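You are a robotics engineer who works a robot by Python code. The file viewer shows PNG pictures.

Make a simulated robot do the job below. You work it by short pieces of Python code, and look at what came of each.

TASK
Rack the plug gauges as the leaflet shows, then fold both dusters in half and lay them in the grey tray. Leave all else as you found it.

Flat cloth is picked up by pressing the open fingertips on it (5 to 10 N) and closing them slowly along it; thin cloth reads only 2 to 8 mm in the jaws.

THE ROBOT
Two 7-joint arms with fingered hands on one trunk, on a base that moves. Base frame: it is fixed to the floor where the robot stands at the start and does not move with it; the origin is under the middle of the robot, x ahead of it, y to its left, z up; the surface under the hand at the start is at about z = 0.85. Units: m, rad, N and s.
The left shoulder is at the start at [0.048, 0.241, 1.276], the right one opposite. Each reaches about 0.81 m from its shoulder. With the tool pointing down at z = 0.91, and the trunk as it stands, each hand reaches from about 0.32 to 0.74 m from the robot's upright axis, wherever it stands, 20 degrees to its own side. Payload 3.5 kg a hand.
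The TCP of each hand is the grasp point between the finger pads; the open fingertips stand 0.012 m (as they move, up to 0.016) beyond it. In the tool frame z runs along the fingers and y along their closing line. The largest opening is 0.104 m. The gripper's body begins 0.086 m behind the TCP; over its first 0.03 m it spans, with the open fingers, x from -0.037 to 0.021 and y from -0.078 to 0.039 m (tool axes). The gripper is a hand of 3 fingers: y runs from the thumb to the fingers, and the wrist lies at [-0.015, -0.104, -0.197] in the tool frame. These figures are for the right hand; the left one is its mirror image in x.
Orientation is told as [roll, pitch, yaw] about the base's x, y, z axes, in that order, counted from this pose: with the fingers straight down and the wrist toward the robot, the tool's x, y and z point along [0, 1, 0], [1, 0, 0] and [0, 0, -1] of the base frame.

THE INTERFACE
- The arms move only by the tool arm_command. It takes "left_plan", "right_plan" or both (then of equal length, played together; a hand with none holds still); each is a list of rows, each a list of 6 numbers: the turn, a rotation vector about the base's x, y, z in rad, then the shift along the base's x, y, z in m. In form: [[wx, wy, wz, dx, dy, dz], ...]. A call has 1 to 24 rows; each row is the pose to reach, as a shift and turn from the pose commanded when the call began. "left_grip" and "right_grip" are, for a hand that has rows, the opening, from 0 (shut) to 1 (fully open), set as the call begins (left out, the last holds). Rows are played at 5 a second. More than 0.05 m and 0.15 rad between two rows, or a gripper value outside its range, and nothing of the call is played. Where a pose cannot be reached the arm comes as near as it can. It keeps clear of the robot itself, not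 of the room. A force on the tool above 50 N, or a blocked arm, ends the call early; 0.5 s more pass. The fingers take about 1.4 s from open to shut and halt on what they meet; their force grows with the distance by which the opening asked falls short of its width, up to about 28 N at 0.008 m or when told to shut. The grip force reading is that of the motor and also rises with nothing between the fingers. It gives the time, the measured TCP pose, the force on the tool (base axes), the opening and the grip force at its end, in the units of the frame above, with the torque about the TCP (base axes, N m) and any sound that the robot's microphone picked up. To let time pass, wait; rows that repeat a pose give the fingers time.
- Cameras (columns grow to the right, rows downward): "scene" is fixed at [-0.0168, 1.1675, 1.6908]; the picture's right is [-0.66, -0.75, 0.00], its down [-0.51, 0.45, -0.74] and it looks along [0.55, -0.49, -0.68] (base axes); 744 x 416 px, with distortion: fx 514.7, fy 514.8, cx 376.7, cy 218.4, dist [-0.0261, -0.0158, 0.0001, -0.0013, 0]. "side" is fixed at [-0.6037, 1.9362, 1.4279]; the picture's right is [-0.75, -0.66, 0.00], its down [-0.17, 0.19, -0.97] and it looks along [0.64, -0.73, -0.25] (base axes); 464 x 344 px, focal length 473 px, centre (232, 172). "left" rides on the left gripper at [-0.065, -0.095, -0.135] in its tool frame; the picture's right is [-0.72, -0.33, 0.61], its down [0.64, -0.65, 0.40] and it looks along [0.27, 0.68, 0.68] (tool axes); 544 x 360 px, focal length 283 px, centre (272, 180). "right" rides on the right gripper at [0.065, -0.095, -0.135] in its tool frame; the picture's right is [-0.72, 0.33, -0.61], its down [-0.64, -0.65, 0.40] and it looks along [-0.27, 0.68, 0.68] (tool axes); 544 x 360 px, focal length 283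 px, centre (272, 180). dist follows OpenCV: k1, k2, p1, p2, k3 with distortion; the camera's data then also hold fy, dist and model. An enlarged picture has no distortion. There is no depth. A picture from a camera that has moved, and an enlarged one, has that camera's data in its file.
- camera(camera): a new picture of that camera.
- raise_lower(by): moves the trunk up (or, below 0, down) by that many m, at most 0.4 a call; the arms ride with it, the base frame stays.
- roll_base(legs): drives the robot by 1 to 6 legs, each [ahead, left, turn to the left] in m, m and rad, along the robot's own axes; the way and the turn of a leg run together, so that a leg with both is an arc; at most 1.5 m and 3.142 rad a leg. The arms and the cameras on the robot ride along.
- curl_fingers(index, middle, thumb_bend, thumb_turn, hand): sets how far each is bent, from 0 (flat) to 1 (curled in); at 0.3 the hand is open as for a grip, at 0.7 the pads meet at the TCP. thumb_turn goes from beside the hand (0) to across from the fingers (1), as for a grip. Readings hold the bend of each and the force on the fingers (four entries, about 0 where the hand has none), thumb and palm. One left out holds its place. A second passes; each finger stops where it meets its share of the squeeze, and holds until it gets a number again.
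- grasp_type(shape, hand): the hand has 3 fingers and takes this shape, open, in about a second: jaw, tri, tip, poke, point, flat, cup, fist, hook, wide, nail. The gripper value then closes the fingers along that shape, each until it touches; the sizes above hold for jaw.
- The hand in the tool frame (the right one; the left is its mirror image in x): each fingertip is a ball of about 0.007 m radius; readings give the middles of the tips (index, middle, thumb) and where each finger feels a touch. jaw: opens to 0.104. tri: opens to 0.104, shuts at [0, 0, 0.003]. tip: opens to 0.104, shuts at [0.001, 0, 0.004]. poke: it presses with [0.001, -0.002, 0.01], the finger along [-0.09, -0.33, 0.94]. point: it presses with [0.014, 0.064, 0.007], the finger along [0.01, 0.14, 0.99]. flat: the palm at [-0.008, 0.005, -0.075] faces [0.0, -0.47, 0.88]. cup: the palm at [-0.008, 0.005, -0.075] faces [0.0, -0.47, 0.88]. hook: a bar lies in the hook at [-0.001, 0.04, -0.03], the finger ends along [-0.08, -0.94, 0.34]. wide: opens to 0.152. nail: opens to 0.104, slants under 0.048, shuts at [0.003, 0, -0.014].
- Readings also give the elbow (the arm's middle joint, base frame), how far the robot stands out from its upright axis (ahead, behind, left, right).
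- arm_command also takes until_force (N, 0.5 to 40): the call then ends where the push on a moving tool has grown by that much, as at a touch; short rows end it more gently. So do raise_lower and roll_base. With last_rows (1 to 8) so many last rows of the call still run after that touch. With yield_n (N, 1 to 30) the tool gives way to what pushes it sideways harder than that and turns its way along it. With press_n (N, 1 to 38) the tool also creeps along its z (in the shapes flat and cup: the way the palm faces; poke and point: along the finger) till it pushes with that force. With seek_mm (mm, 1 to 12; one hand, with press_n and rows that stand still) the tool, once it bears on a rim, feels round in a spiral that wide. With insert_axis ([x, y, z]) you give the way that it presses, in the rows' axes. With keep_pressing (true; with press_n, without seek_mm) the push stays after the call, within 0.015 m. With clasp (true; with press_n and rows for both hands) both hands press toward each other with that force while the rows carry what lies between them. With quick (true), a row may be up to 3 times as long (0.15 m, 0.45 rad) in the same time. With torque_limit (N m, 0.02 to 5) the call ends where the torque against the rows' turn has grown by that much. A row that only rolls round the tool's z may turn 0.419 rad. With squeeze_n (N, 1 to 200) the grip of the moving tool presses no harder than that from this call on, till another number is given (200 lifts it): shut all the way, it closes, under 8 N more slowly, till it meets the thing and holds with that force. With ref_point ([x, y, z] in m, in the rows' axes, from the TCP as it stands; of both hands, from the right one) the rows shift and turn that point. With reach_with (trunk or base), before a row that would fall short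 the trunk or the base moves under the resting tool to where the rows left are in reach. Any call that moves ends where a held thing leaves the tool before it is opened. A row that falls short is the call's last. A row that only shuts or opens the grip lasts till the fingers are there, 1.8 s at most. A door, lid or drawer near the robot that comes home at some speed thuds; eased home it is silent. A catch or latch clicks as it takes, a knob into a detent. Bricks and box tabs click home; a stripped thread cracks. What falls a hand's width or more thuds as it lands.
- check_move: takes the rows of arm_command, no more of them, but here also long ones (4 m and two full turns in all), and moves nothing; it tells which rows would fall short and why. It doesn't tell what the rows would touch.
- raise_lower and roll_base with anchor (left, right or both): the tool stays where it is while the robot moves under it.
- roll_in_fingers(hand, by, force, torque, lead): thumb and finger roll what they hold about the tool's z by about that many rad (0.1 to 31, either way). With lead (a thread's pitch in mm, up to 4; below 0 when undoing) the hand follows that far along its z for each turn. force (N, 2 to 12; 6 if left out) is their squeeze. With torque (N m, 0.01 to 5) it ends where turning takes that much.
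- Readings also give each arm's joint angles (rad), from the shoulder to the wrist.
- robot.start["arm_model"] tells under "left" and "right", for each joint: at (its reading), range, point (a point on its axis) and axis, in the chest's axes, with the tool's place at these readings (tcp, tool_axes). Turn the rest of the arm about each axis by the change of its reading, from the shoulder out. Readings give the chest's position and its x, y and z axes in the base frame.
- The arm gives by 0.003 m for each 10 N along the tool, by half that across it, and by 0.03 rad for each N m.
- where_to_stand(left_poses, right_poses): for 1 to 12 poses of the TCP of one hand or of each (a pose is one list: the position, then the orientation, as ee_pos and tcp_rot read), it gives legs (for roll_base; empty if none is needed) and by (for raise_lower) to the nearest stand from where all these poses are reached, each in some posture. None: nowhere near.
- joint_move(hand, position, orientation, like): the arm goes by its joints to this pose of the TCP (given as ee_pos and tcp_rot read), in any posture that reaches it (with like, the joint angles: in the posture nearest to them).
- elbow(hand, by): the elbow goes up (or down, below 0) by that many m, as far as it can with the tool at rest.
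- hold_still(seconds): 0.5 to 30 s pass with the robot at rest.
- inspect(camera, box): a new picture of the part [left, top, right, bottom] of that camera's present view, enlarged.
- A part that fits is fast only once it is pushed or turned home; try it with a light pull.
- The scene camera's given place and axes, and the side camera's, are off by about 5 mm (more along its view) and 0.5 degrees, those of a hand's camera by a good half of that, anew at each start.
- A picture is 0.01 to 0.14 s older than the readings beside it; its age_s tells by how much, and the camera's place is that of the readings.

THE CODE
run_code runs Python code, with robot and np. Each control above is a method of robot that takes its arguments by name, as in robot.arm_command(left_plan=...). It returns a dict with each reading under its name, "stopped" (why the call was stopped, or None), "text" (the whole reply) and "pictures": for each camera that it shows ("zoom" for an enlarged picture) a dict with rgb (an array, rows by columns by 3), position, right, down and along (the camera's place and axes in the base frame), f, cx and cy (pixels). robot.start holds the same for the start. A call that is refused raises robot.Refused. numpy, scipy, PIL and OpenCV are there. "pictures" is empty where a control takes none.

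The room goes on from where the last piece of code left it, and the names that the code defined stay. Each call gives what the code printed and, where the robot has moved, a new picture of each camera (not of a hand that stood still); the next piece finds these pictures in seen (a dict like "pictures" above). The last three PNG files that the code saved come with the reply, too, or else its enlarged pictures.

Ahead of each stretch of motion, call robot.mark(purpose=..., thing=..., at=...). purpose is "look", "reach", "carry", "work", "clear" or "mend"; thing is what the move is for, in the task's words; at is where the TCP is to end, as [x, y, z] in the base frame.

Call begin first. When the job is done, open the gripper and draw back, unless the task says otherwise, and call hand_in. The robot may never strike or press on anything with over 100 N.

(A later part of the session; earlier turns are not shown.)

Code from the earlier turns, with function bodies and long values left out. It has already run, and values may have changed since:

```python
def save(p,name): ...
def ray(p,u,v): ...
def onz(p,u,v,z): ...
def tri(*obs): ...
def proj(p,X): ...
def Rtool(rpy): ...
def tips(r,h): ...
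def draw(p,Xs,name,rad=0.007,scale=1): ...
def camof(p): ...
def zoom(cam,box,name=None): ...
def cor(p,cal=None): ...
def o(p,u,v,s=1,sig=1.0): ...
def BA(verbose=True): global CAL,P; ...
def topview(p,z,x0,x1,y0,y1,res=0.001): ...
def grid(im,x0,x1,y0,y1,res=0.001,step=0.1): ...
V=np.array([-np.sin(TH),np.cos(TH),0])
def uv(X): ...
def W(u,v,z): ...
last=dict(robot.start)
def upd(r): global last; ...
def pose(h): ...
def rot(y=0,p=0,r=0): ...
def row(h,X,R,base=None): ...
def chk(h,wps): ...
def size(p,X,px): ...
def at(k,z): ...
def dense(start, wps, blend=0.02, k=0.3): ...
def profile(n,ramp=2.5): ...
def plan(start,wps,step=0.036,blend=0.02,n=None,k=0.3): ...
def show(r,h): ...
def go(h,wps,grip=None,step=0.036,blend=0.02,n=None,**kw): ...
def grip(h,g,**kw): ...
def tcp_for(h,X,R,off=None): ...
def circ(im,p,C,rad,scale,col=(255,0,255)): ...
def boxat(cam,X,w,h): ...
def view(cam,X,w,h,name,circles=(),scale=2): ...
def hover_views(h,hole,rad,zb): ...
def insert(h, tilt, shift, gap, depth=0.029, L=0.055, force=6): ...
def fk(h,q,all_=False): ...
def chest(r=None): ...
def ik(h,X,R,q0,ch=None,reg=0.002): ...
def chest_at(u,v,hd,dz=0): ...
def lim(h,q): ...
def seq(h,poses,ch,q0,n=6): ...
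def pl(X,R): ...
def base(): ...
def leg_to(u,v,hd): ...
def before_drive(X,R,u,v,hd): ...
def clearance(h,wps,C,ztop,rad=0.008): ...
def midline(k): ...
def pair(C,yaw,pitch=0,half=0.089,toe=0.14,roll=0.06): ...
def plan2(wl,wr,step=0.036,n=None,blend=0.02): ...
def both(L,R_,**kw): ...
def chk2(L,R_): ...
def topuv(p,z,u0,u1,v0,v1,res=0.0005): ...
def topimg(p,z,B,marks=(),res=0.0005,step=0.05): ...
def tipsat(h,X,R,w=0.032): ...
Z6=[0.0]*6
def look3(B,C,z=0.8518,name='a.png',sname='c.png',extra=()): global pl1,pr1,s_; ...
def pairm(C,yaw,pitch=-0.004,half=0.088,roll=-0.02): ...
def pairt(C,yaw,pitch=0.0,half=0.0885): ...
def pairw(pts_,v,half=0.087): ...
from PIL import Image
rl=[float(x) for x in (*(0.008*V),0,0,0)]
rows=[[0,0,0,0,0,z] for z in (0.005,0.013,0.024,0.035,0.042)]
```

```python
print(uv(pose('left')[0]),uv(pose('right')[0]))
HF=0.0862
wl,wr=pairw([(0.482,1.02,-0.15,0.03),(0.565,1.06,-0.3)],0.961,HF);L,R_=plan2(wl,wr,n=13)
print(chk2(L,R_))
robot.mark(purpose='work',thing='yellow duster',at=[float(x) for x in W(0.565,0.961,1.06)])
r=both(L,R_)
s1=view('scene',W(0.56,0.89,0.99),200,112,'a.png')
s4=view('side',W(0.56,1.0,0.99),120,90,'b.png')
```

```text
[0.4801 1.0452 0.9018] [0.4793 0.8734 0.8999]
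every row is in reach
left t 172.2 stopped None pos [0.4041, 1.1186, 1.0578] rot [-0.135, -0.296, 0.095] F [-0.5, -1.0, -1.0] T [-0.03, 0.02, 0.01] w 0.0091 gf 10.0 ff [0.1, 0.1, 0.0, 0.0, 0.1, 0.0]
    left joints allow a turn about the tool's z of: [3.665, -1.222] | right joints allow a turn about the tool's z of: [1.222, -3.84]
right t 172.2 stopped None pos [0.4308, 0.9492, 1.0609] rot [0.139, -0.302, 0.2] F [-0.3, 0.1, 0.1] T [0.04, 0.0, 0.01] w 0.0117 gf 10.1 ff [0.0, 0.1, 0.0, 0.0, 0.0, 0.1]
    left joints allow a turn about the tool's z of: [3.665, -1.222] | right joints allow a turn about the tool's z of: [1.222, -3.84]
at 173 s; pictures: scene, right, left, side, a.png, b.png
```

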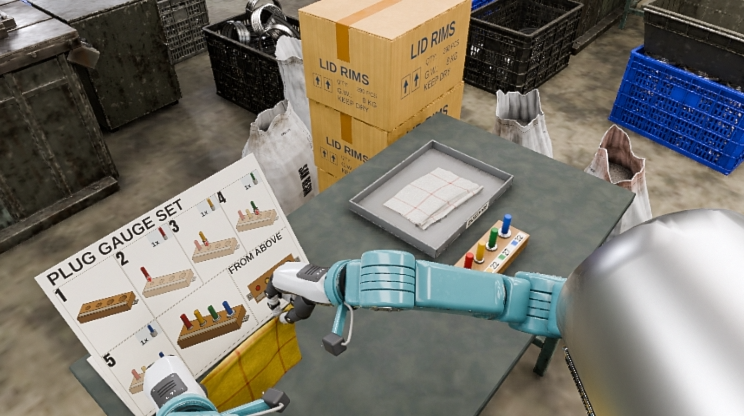

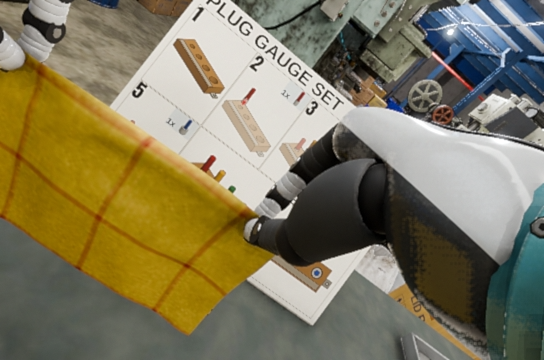

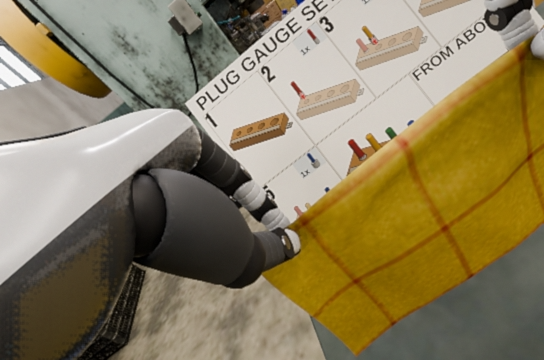

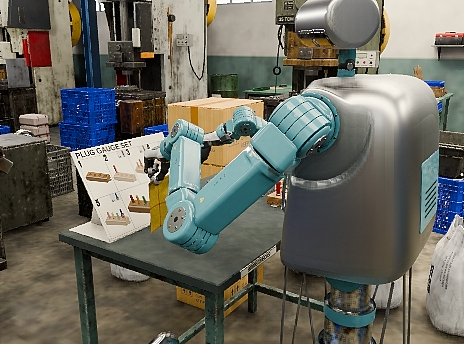

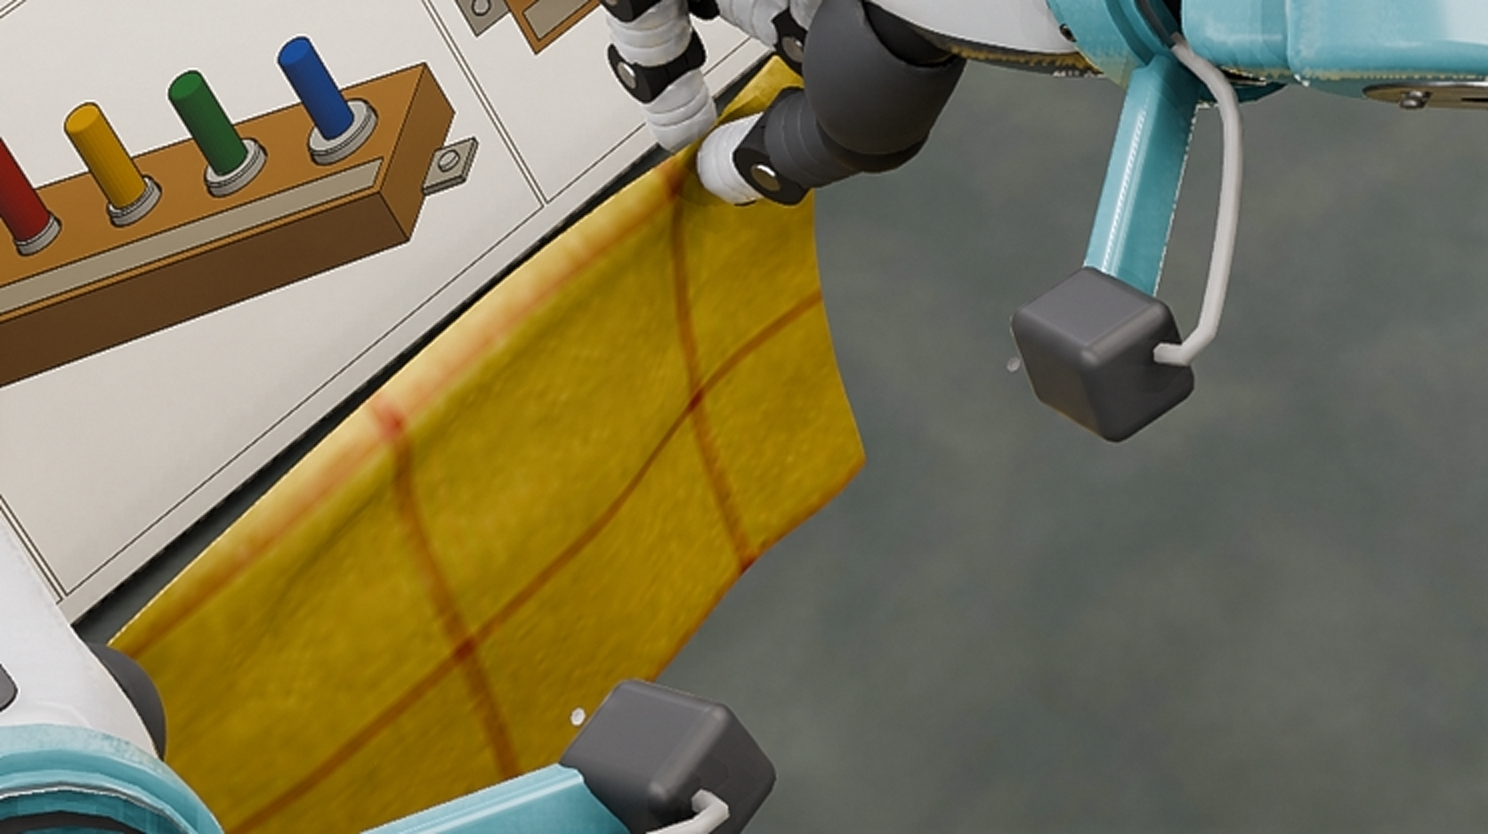

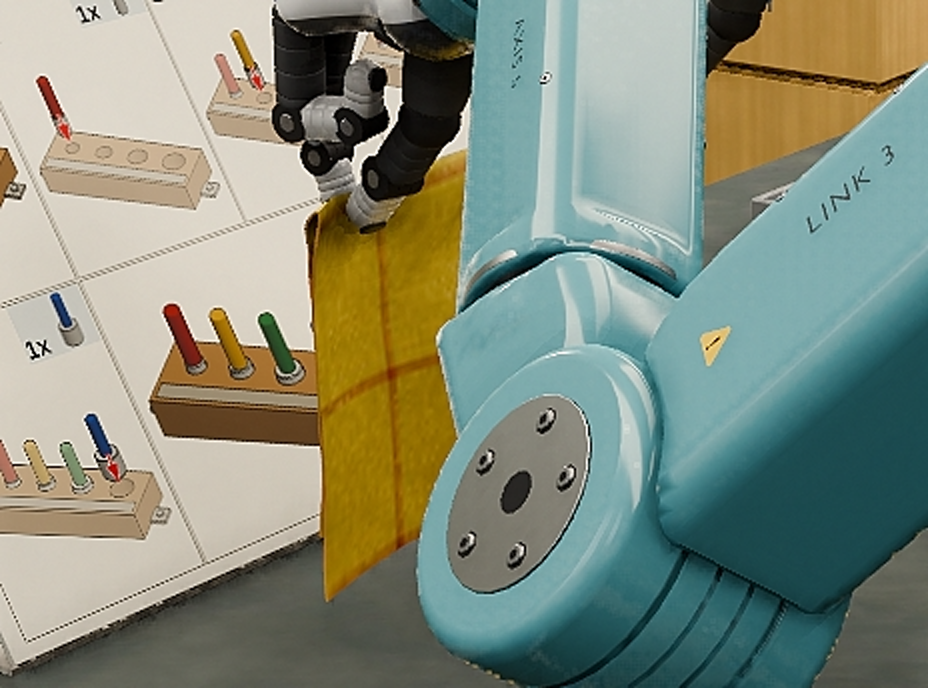

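```python
pr=dict(seen['right'],cam='right');pl=dict(seen['left'],cam='left')
X,e=tri((cor(s1),865/2,461/2),(cor(pr),190,334));print('near R',uv(X),e)
X,e=tri((cor(s4),328/2,601/2),(cor(pl),356,354));print('near L',uv(X),e)
print(uv(pose('left')[0]),uv(pose('right')[0]))
robot.mark(purpose='carry',thing='yellow duster',at=[float(x) for x in W(0.655,0.285,0.885)])
lg=leg_to(0.10,0.30,0.0);print(lg)
r=upd(robot.roll_base(legs=[lg]));print(r['stopped'],uv(base()[0]),base()[1])
for h in ('left','right'): print(uv(pose(h)[0]),last[h+'_grip_width'],last[h+'_gripper_force'])
s1=view('scene',W(0.66,0.33,0.96),200,112,'a.png')
s4=view('side',W(0.66,0.35,0.97),100,75,'b.png')
```

```text
near R [0.5777 0.85   0.9072] [0.0005341793668239219, 0.0005341793668239756]
near L [0.5693 1.074  0.9096] [0.0012923303526227944, 0.0012923303526230238]
[0.5636 1.0473 1.0578] [0.5652 0.8759 1.0609]
[0.08713854550809065, -0.6564752422981923, -0.007000000000000006]
None [0.1041 0.3022 0.    ] 0.151
[0.6525 0.3911 1.0595] 0.0091 9.8
[0.6536 0.2194 1.0602] 0.0117 10.1
at 177 s; pictures: scene, right, left, side, a.png, b.png
```

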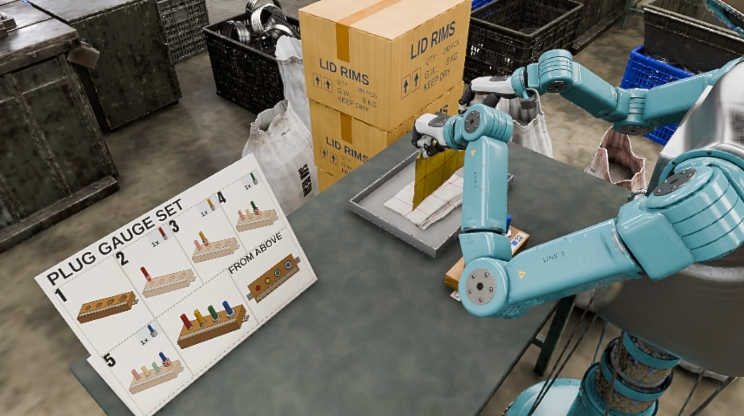

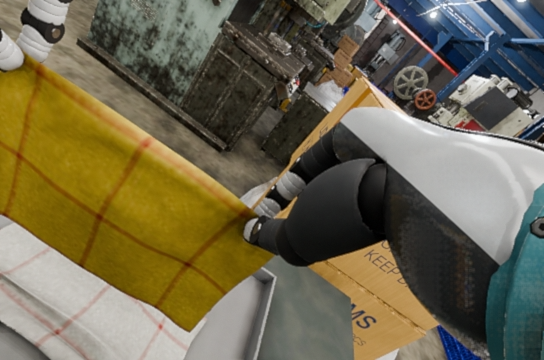

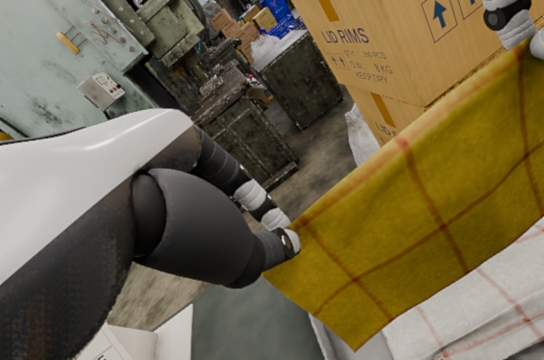

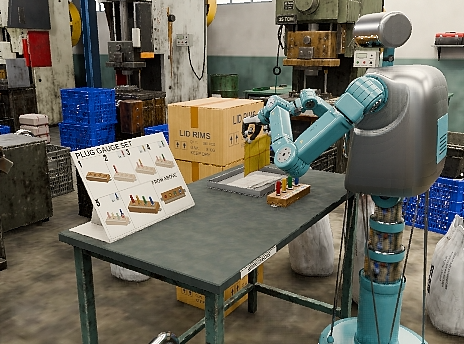

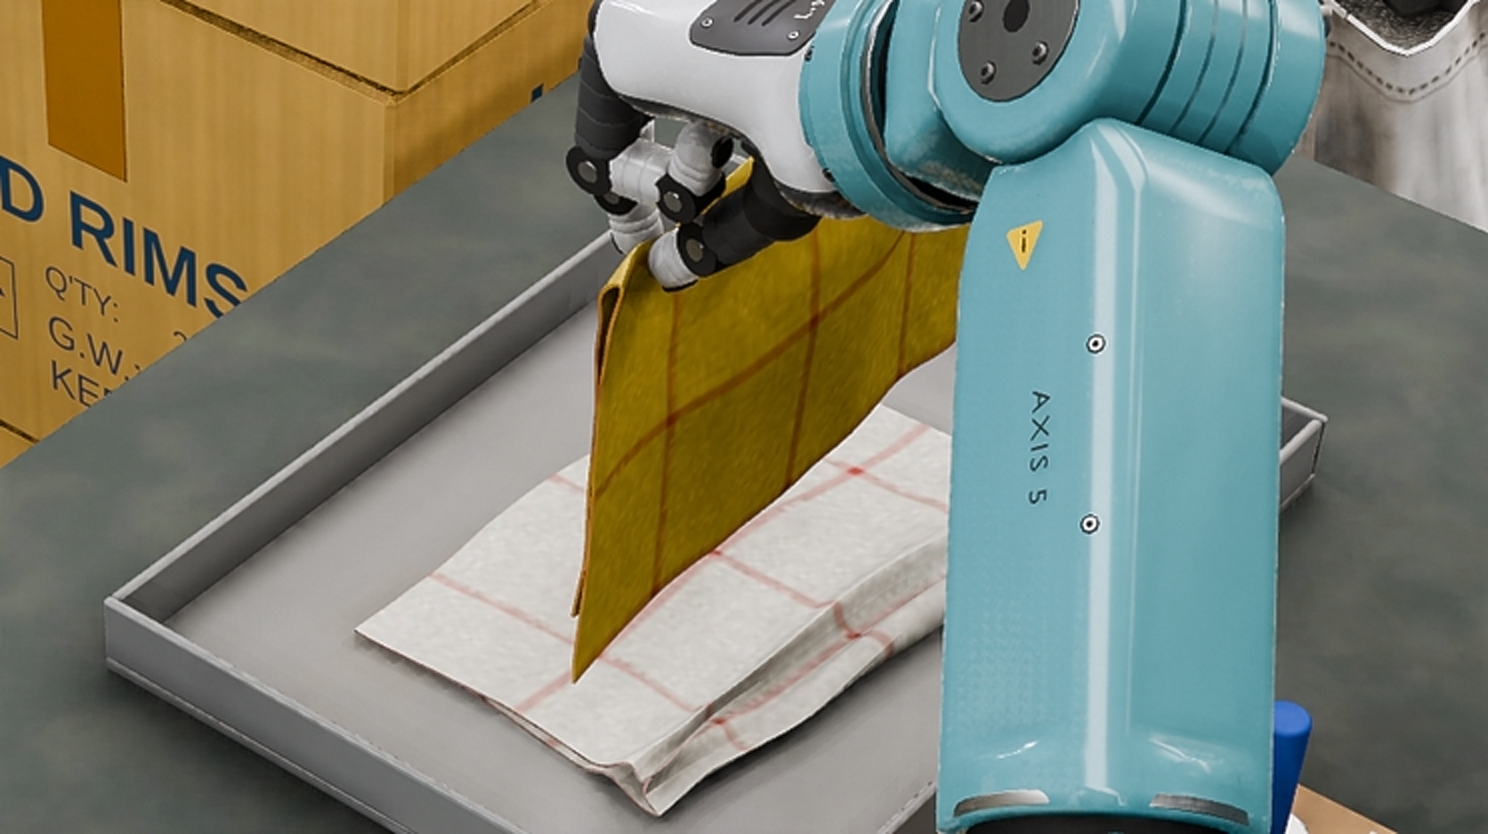

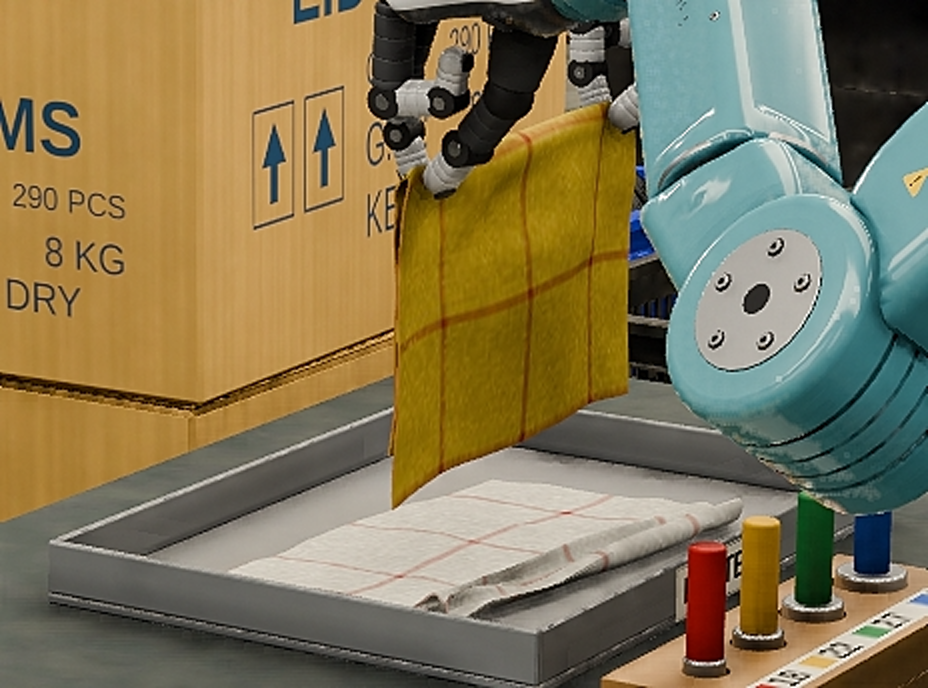

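```python
path=[(0.792,1.045,-0.28,0.025),(0.790,1.012,-0.28,0.012),(0.756,0.990,-0.26,0.02),(0.657,0.885,-0.15)]
wl,wr=pairw(path,0.287,HF); L,R_=plan2(wl,wr,n=21)
print(chk2(L,R_))
print([ (k,round(min(clearance('left',wl,P[k],0.935),clearance('right',wr,P[k],0.935)),3)) for k in ('h32','h27','h22','h18')])
for h,w in (('left',wl),('right',wr)):
    o=seq(h,[x[:2] for x in w],chest(),last[h+'_joint angles'])
    print(h,[(round(a,4),uv(c).round(3)) for a,b,c in o])
print(np.round(np.array(L)[:,3:],3).T)
```

```text
every row is in reach
[('h32', np.float64(0.07)), ('h27', np.float64(0.076)), ('h22', np.float64(0.087)), ('h18', np.float64(0.097))]
left [(np.float64(0.0), array([0.41 , 0.561, 1.123])), (np.float64(0.0), array([0.402, 0.56 , 1.11 ])), (np.float64(0.0), array([0.382, 0.574, 1.084])), (np.float64(0.0), array([0.311, 0.597, 1.027]))]
right [(np.float64(0.0), array([0.41 , 0.009, 1.131])), (np.float64(0.0), array([0.403, 0.01 , 1.117])), (np.float64(0.0), array([ 0.383, -0.005,  1.095])), (np.float64(0.0), array([ 0.315, -0.031,  1.041]))]
[[ 0.006  0.019  0.038  0.056  0.074  0.093  0.111  0.129  0.14   0.136
   0.122  0.107  0.093  0.081  0.068  0.056  0.043  0.031  0.018  0.01
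   0.007]
 [ 0.     0.     0.001  0.001  0.001  0.002  0.002  0.002  0.003  0.002
  -0.    -0.002 -0.004 -0.006 -0.008 -0.01  -0.012 -0.014 -0.015 -0.017
  -0.017]
 [-0.001 -0.002 -0.004 -0.006 -0.008 -0.01  -0.011 -0.015 -0.029 -0.047
  -0.059 -0.069 -0.082 -0.095 -0.109 -0.122 -0.136 -0.149 -0.163 -0.171
  -0.175]]
at 177 s; pictures: scene, side
```

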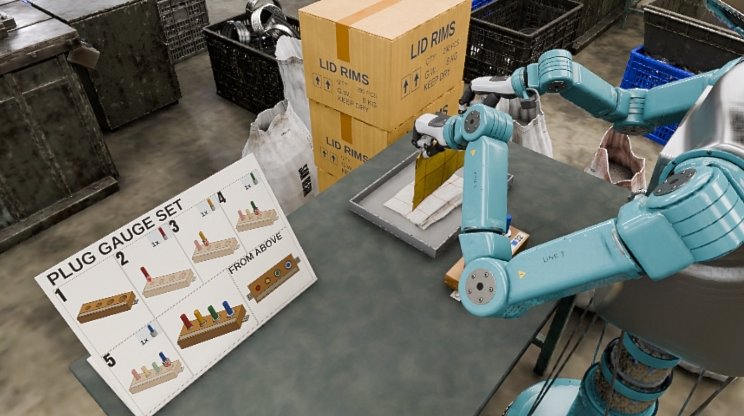

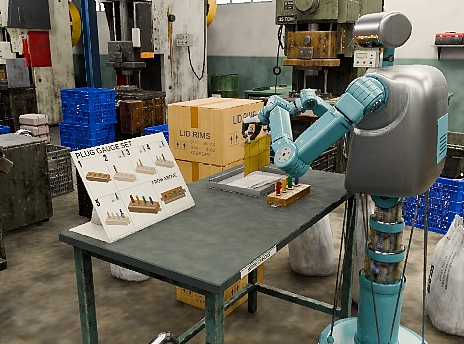

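```python
robot.mark(purpose='carry',thing='yellow duster',at=[float(x) for x in W(0.657,0.287,0.885)])
r=both(L,R_)
look3((0.56,0.82,0.14,0.44),W(0.69,0.28,0.87),z=0.861)
Image.open('a.png').save('d.png')
```

```text
left t 181.8 stopped None pos [0.5951, 0.4661, 0.8855] rot [-0.141, -0.149, 0.096] F [-0.5, -1.1, 0.2] T [-0.03, 0.0, -0.01] w 0.0091 gf 9.4 ff [0.1, 0.0, 0.1, 0.0, 0.1, 0.0]
    left joints allow a turn about the tool's z of: [1.92, -1.92] | right joints allow a turn about the tool's z of: [2.094, -1.92]
right t 181.8 stopped None pos [0.6194, 0.2955, 0.8845] rot [0.145, -0.149, 0.197] F [-0.9, 1.2, 0.2] T [0.01, 0.02, -0.01] w 0.0116 gf 10.1 ff [0.1, 0.0, 0.0, 0.1, 0.1, 0.0]
    left joints allow a turn about the tool's z of: [1.92, -1.92] | right joints allow a turn about the tool's z of: [2.094, -1.92]
at 182 s; pictures: scene, right, left, side, c.png, a.png, d.png
```

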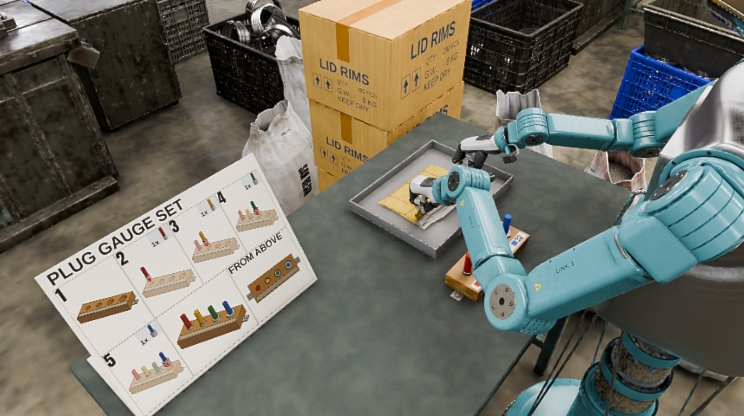

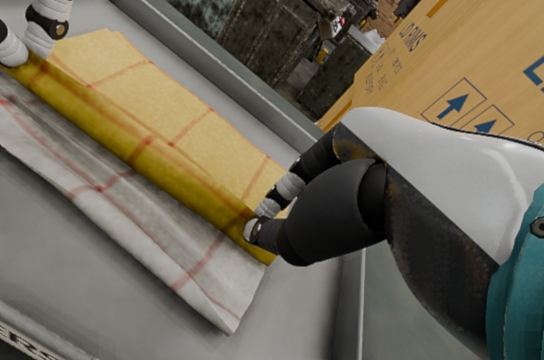

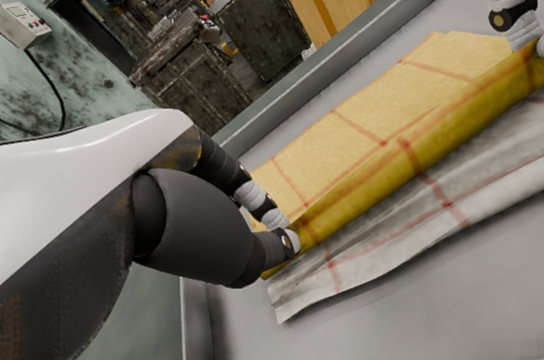

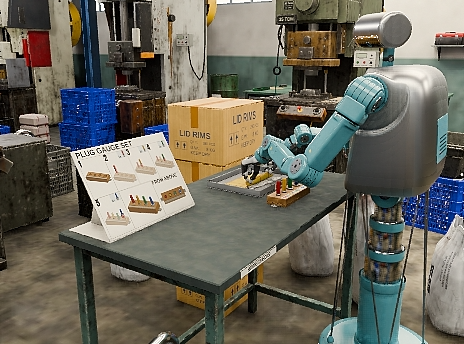

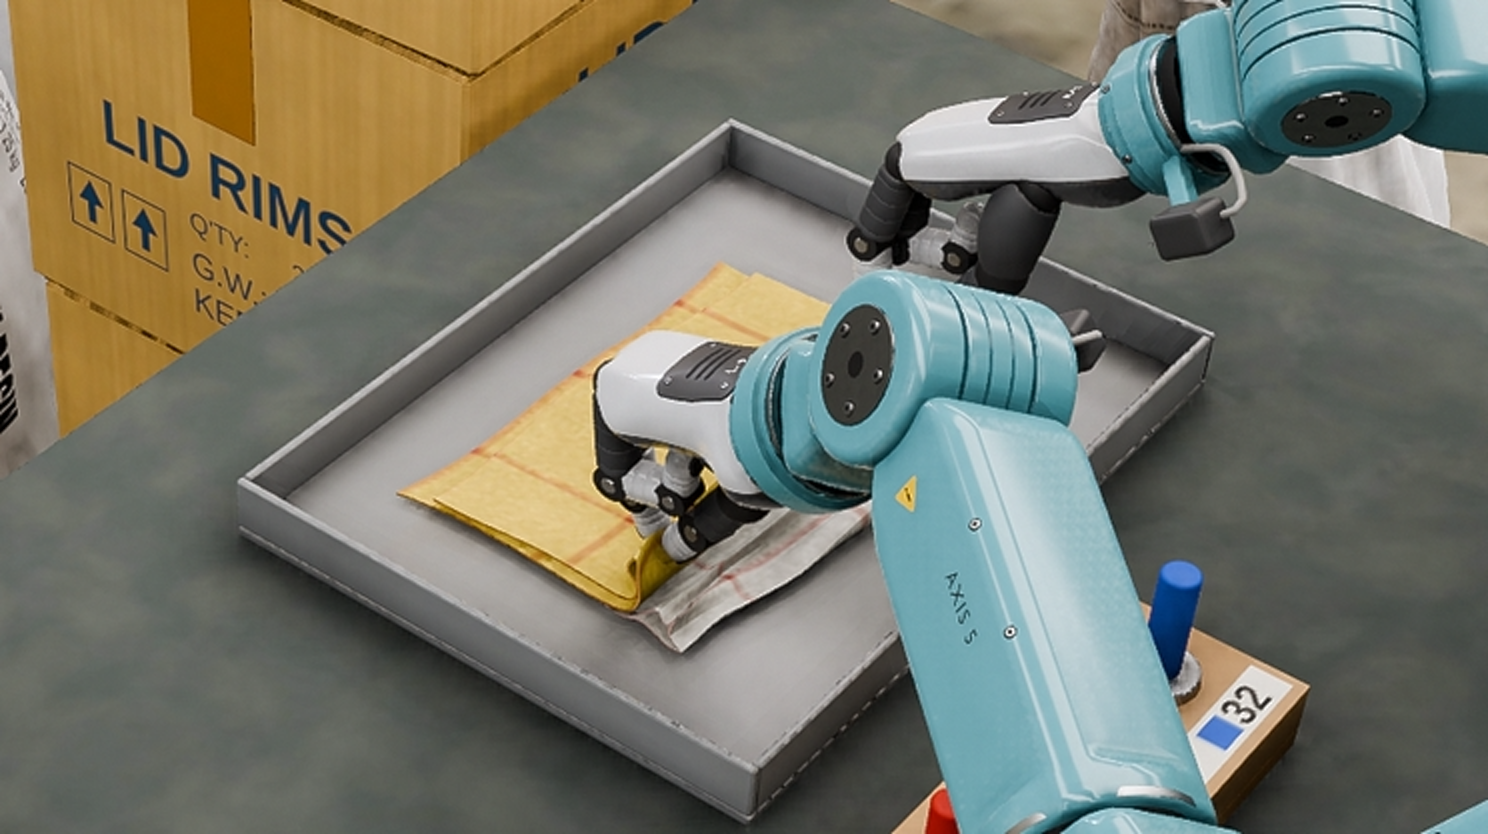

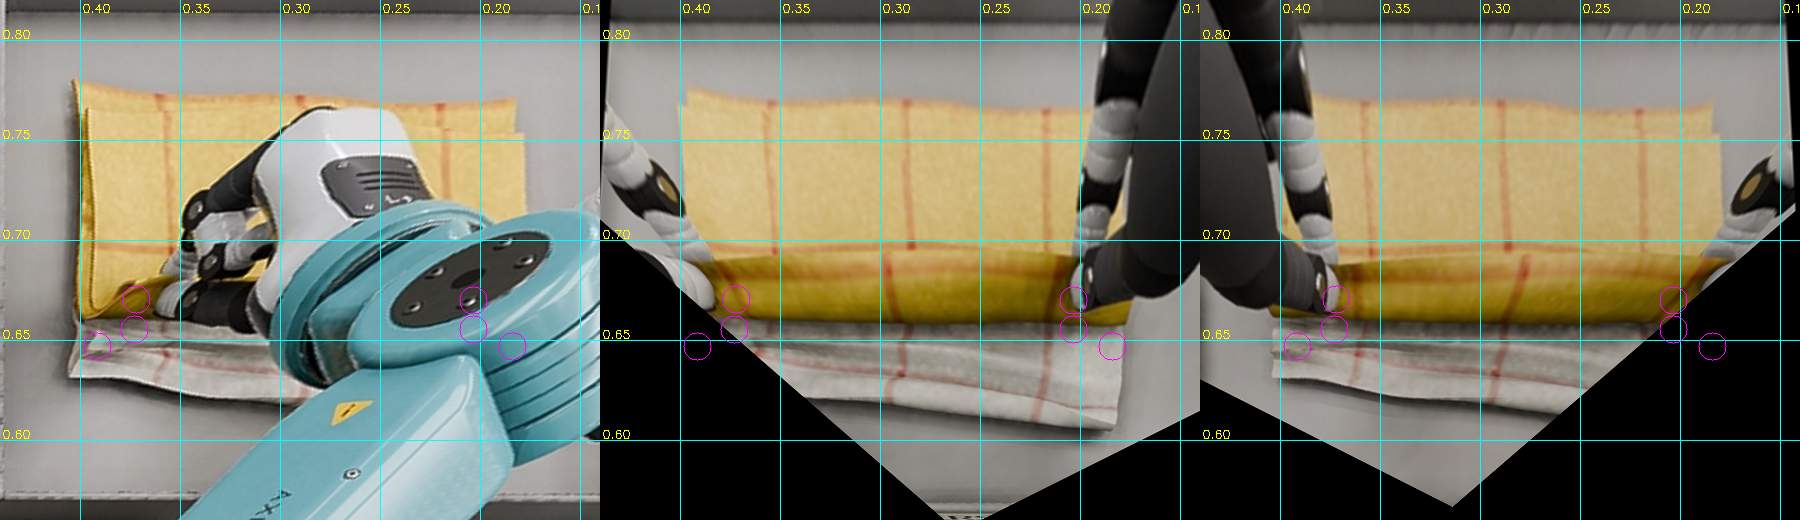

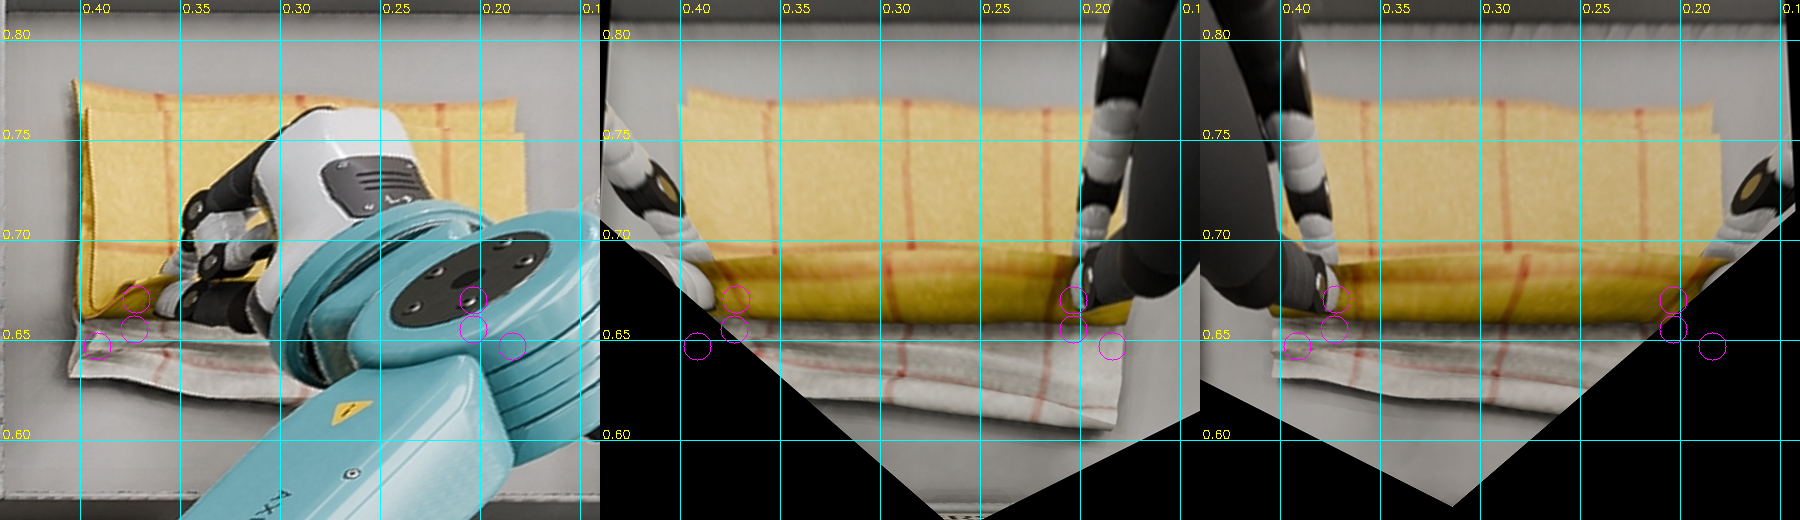

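```python
robot.mark(purpose='carry',thing='yellow duster',at=[float(x) for x in W(0.634,0.287,0.884)])
wl,wr=pairw([(0.634,0.884,-0.13)],0.287,HF); L,R_=plan2(wl,wr,n=3)
r=both(L,R_)
robot.mark(purpose='clear',thing='yellow duster',at=[float(x) for x in W(0.606,0.287,0.925)])
wl,wr=pairw([(0.610,0.886,-0.10,0.008),(0.606,0.925,-0.10)],0.287,HF); L,R_=plan2(wl,wr,n=8)
r=both(L,R_,left_grip=0.3,right_grip=0.3)
look3((0.56,0.82,0.14,0.44),W(0.69,0.28,0.87),z=0.863)
Image.open('a.png').save('d.png')
```

```text
left t 182.8 stopped None pos [0.5739, 0.4615, 0.8831] rot [-0.145, -0.134, 0.095] F [0.7, -0.8, 0.0] T [0.0, -0.01, 0.0] w 0.0091 gf 10.0 ff [0.0, 0.0, 0.0, 0.0, 0.1, 0.1]
    left joints allow a turn about the tool's z of: [2.269, -1.222] | right joints allow a turn about the tool's z of: [2.269, -2.269]
right t 182.8 stopped None pos [0.5986, 0.2911, 0.884] rot [0.142, -0.132, 0.198] F [-0.7, 0.5, -0.5] T [-0.02, -0.01, 0.01] w 0.0116 gf 9.9 ff [0.0, 0.1, 0.1, 0.0, 0.0, 0.0]
    left joints allow a turn about the tool's z of: [2.269, -1.222] | right joints allow a turn about the tool's z of: [2.269, -2.269]
left t 184.8 stopped None pos [0.5436, 0.4599, 0.9245] rot [-0.143, -0.101, 0.096] F [0.6, 0.3, -0.3] T [0.01, -0.02, -0.02] w 0.031 gf 0.1 ff [0.0, 0.0, 0.0, 0.0, 0.0, 0.0]
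    left joints allow a turn about the tool's z of: [3.491, -1.396] | right joints allow a turn about the tool's z of: [1.396, -3.491]
right t 184.8 stopped None pos [0.5708, 0.2872, 0.9265] rot [0.145, -0.098, 0.199] F [-0.2, -0.3, -0.1] T [0.02, 0.0, -0.01] w 0.0284 gf 0.1 ff [0.0, 0.0, 0.0, 0.0, 0.0, 0.0]
    left joints allow a turn about the tool's z of: [3.491, -1.396] | right joints allow a turn about the tool's z of: [1.396, -3.491]
at 185 s; pictures: scene, right, left, side, c.png, a.png, d.png
```

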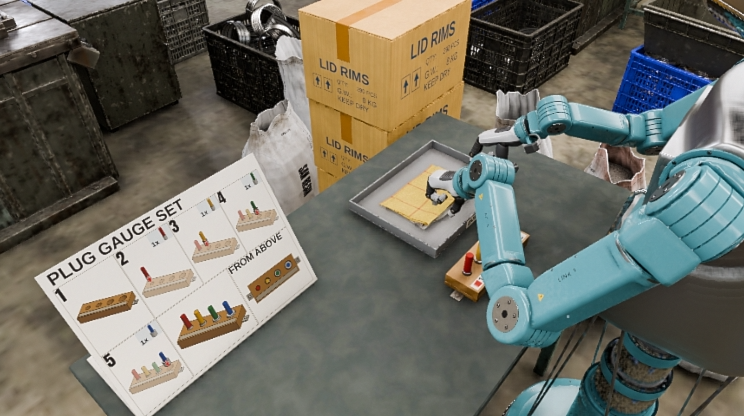

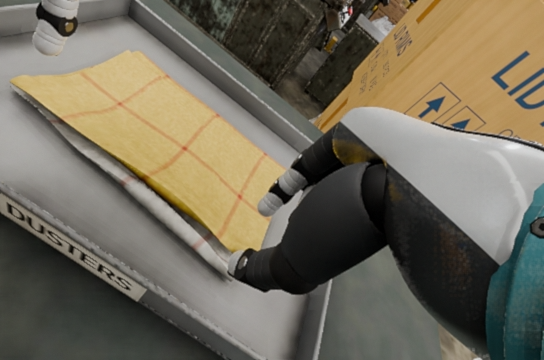

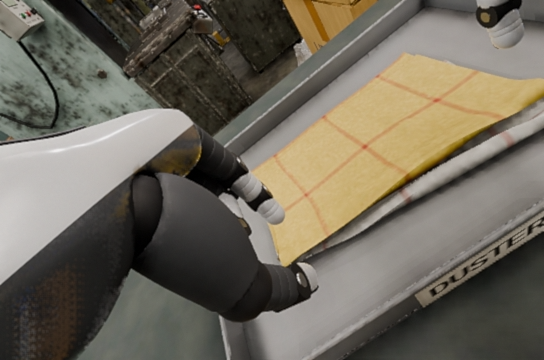

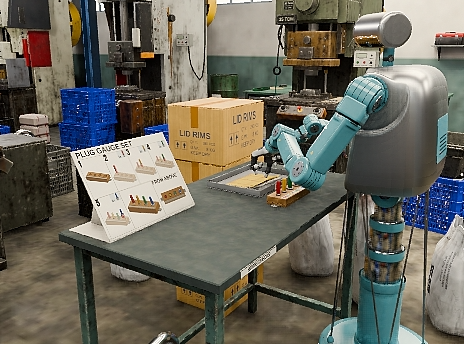

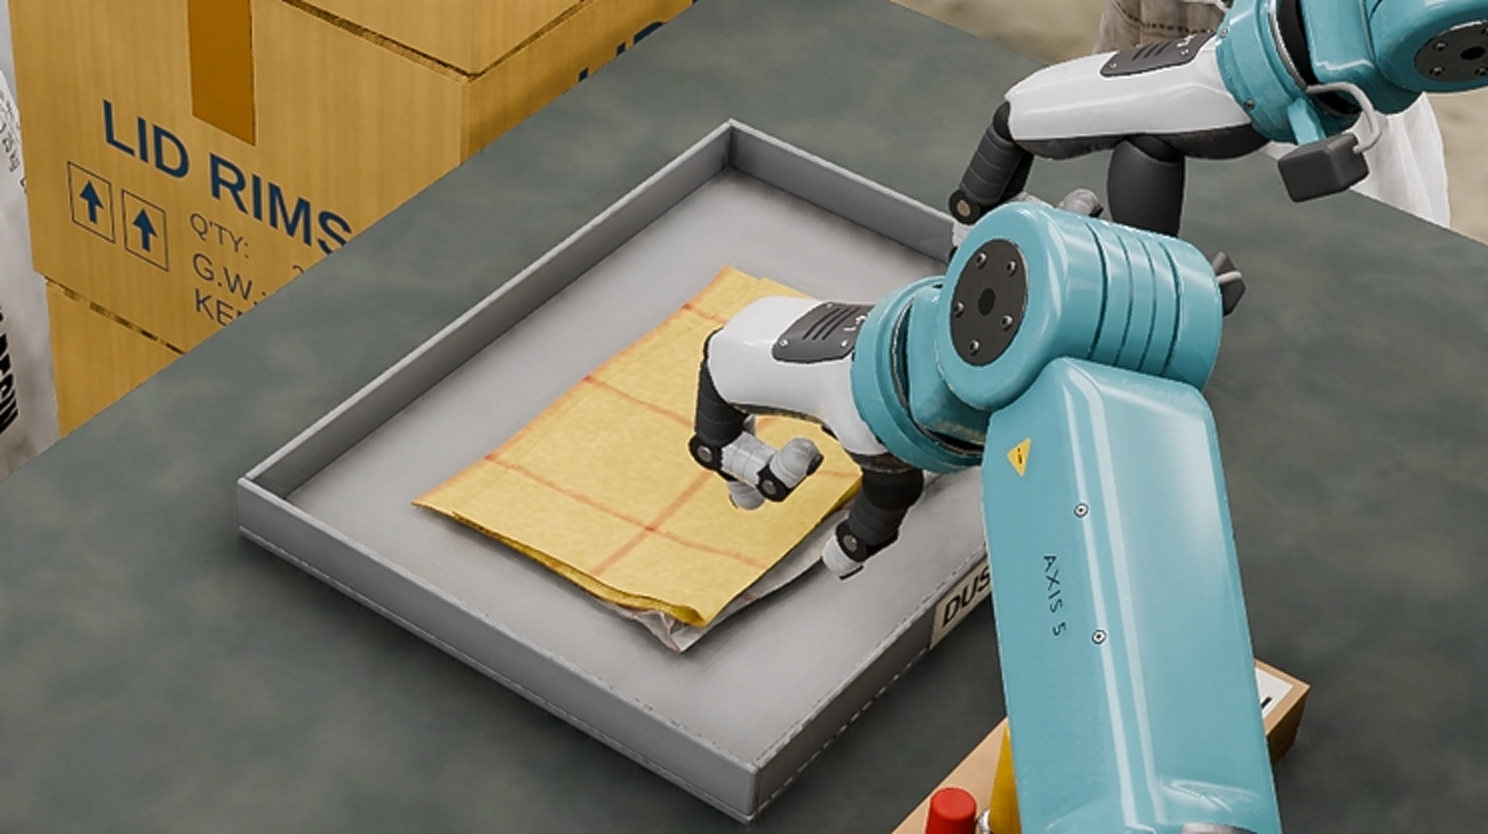

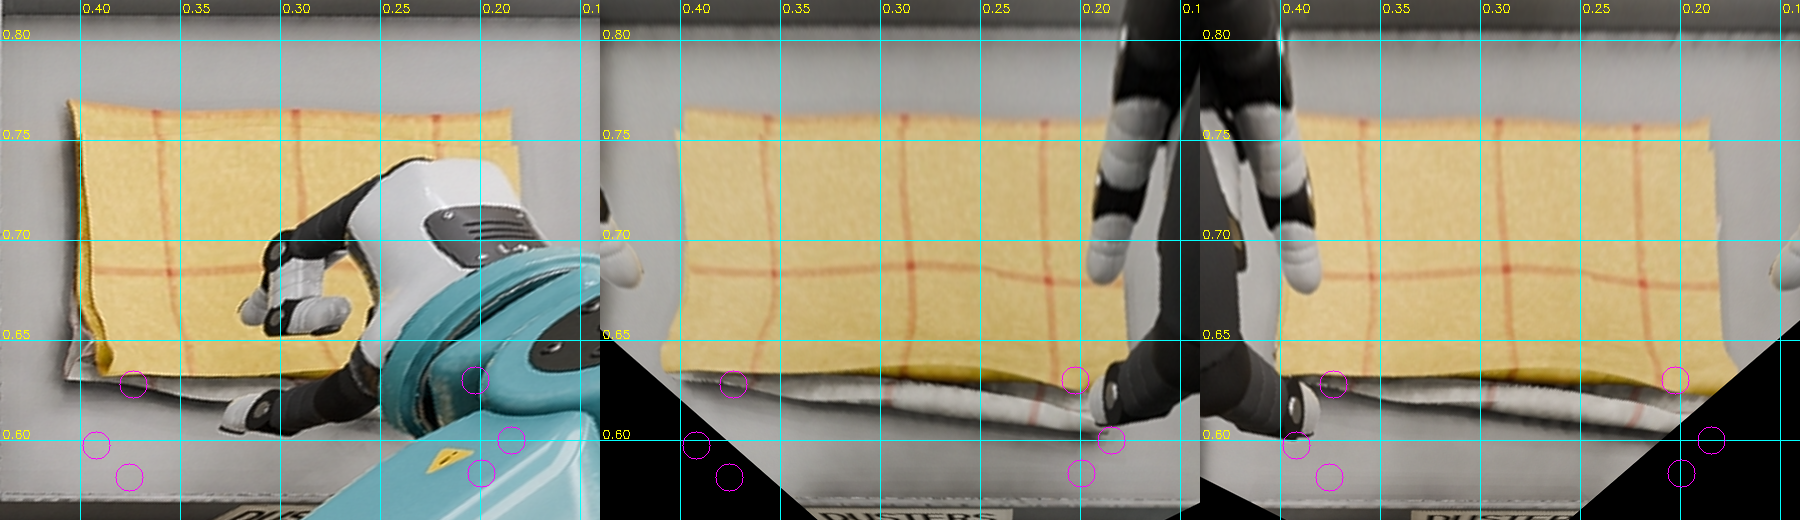

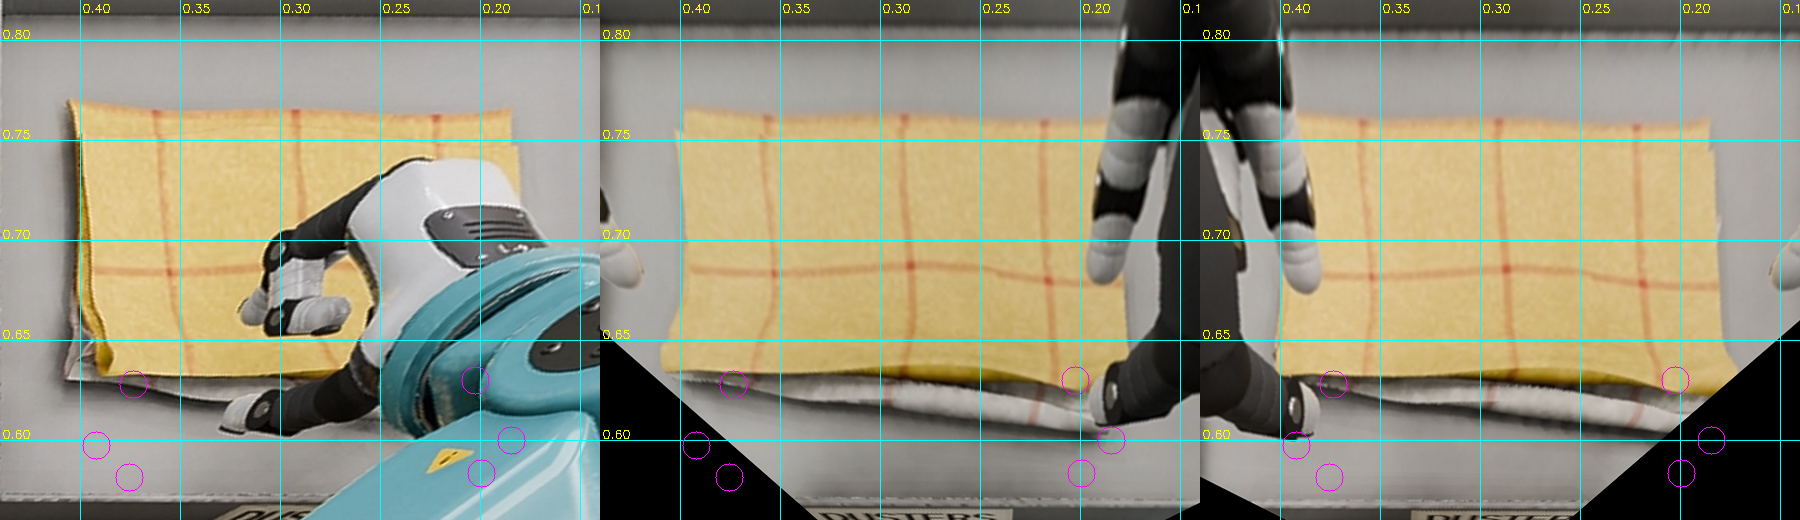

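```python
wl,wr=pairw([(0.60,1.01,-0.1,0.04),(0.52,1.08,-0.1)],0.295,0.095)
wl[-1]=(wl[-1][0]+0.07*V,)+wl[-1][1:];wr[-1]=(wr[-1][0]-0.07*V,)+wr[-1][1:]
L,R_=plan2(wl,wr);print(len(L),chk2(L,R_))
print([ (k,round(min(clearance('left',wl,P[k],0.935),clearance('right',wr,P[k],0.935)),3)) for k in ('h32','h27','h22','h18')])
robot.mark(purpose='clear',thing='yellow duster',at=[float(x) for x in W(0.52,0.295,1.08)])
r=both(L,R_,left_grip=1.0,right_grip=1.0)
s1=view('scene',W(0.69,0.28,0.87),200,112,'a.png')
s4=view('side',W(0.58,0.35,0.89),130,97,'b.png')
s5=view('right',W(0.52,0.38,0.89),300,200,'c.png')
```

```text
8 every row is in reach
[('h32', np.float64(0.084)), ('h27', np.float64(0.062)), ('h22', np.float64(0.07)), ('h18', np.float64(0.097))]
left t 186.9 stopped None pos [0.4461, 0.5289, 1.0792] rot [-0.143, -0.09, 0.098] F [0.3, 0.3, 0.1] T [0.0, -0.02, 0.03] w 0.0984 gf 0.0 ff [0.1, 0.1, 0.1, 0.0, 0.1, 0.0]
    left joints allow a turn about the tool's z of: [4.189, -0.175] | right joints allow a turn about the tool's z of: [0.349, -4.189]
right t 186.9 stopped None pos [0.4947, 0.2053, 1.0798] rot [0.145, -0.098, 0.199] F [0.6, -0.4, 0.2] T [0.04, 0.02, 0.02] w 0.0948 gf 0.0 ff [0.1, 0.1, 0.0, 0.1, 0.0, 0.0]
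    left joints allow a turn about the tool's z of: [4.189, -0.175] | right joints allow a turn about the tool's z of: [0.349, -4.189]
at 188 s; pictures: scene, right, left, side, a.png, b.png, c.png
```

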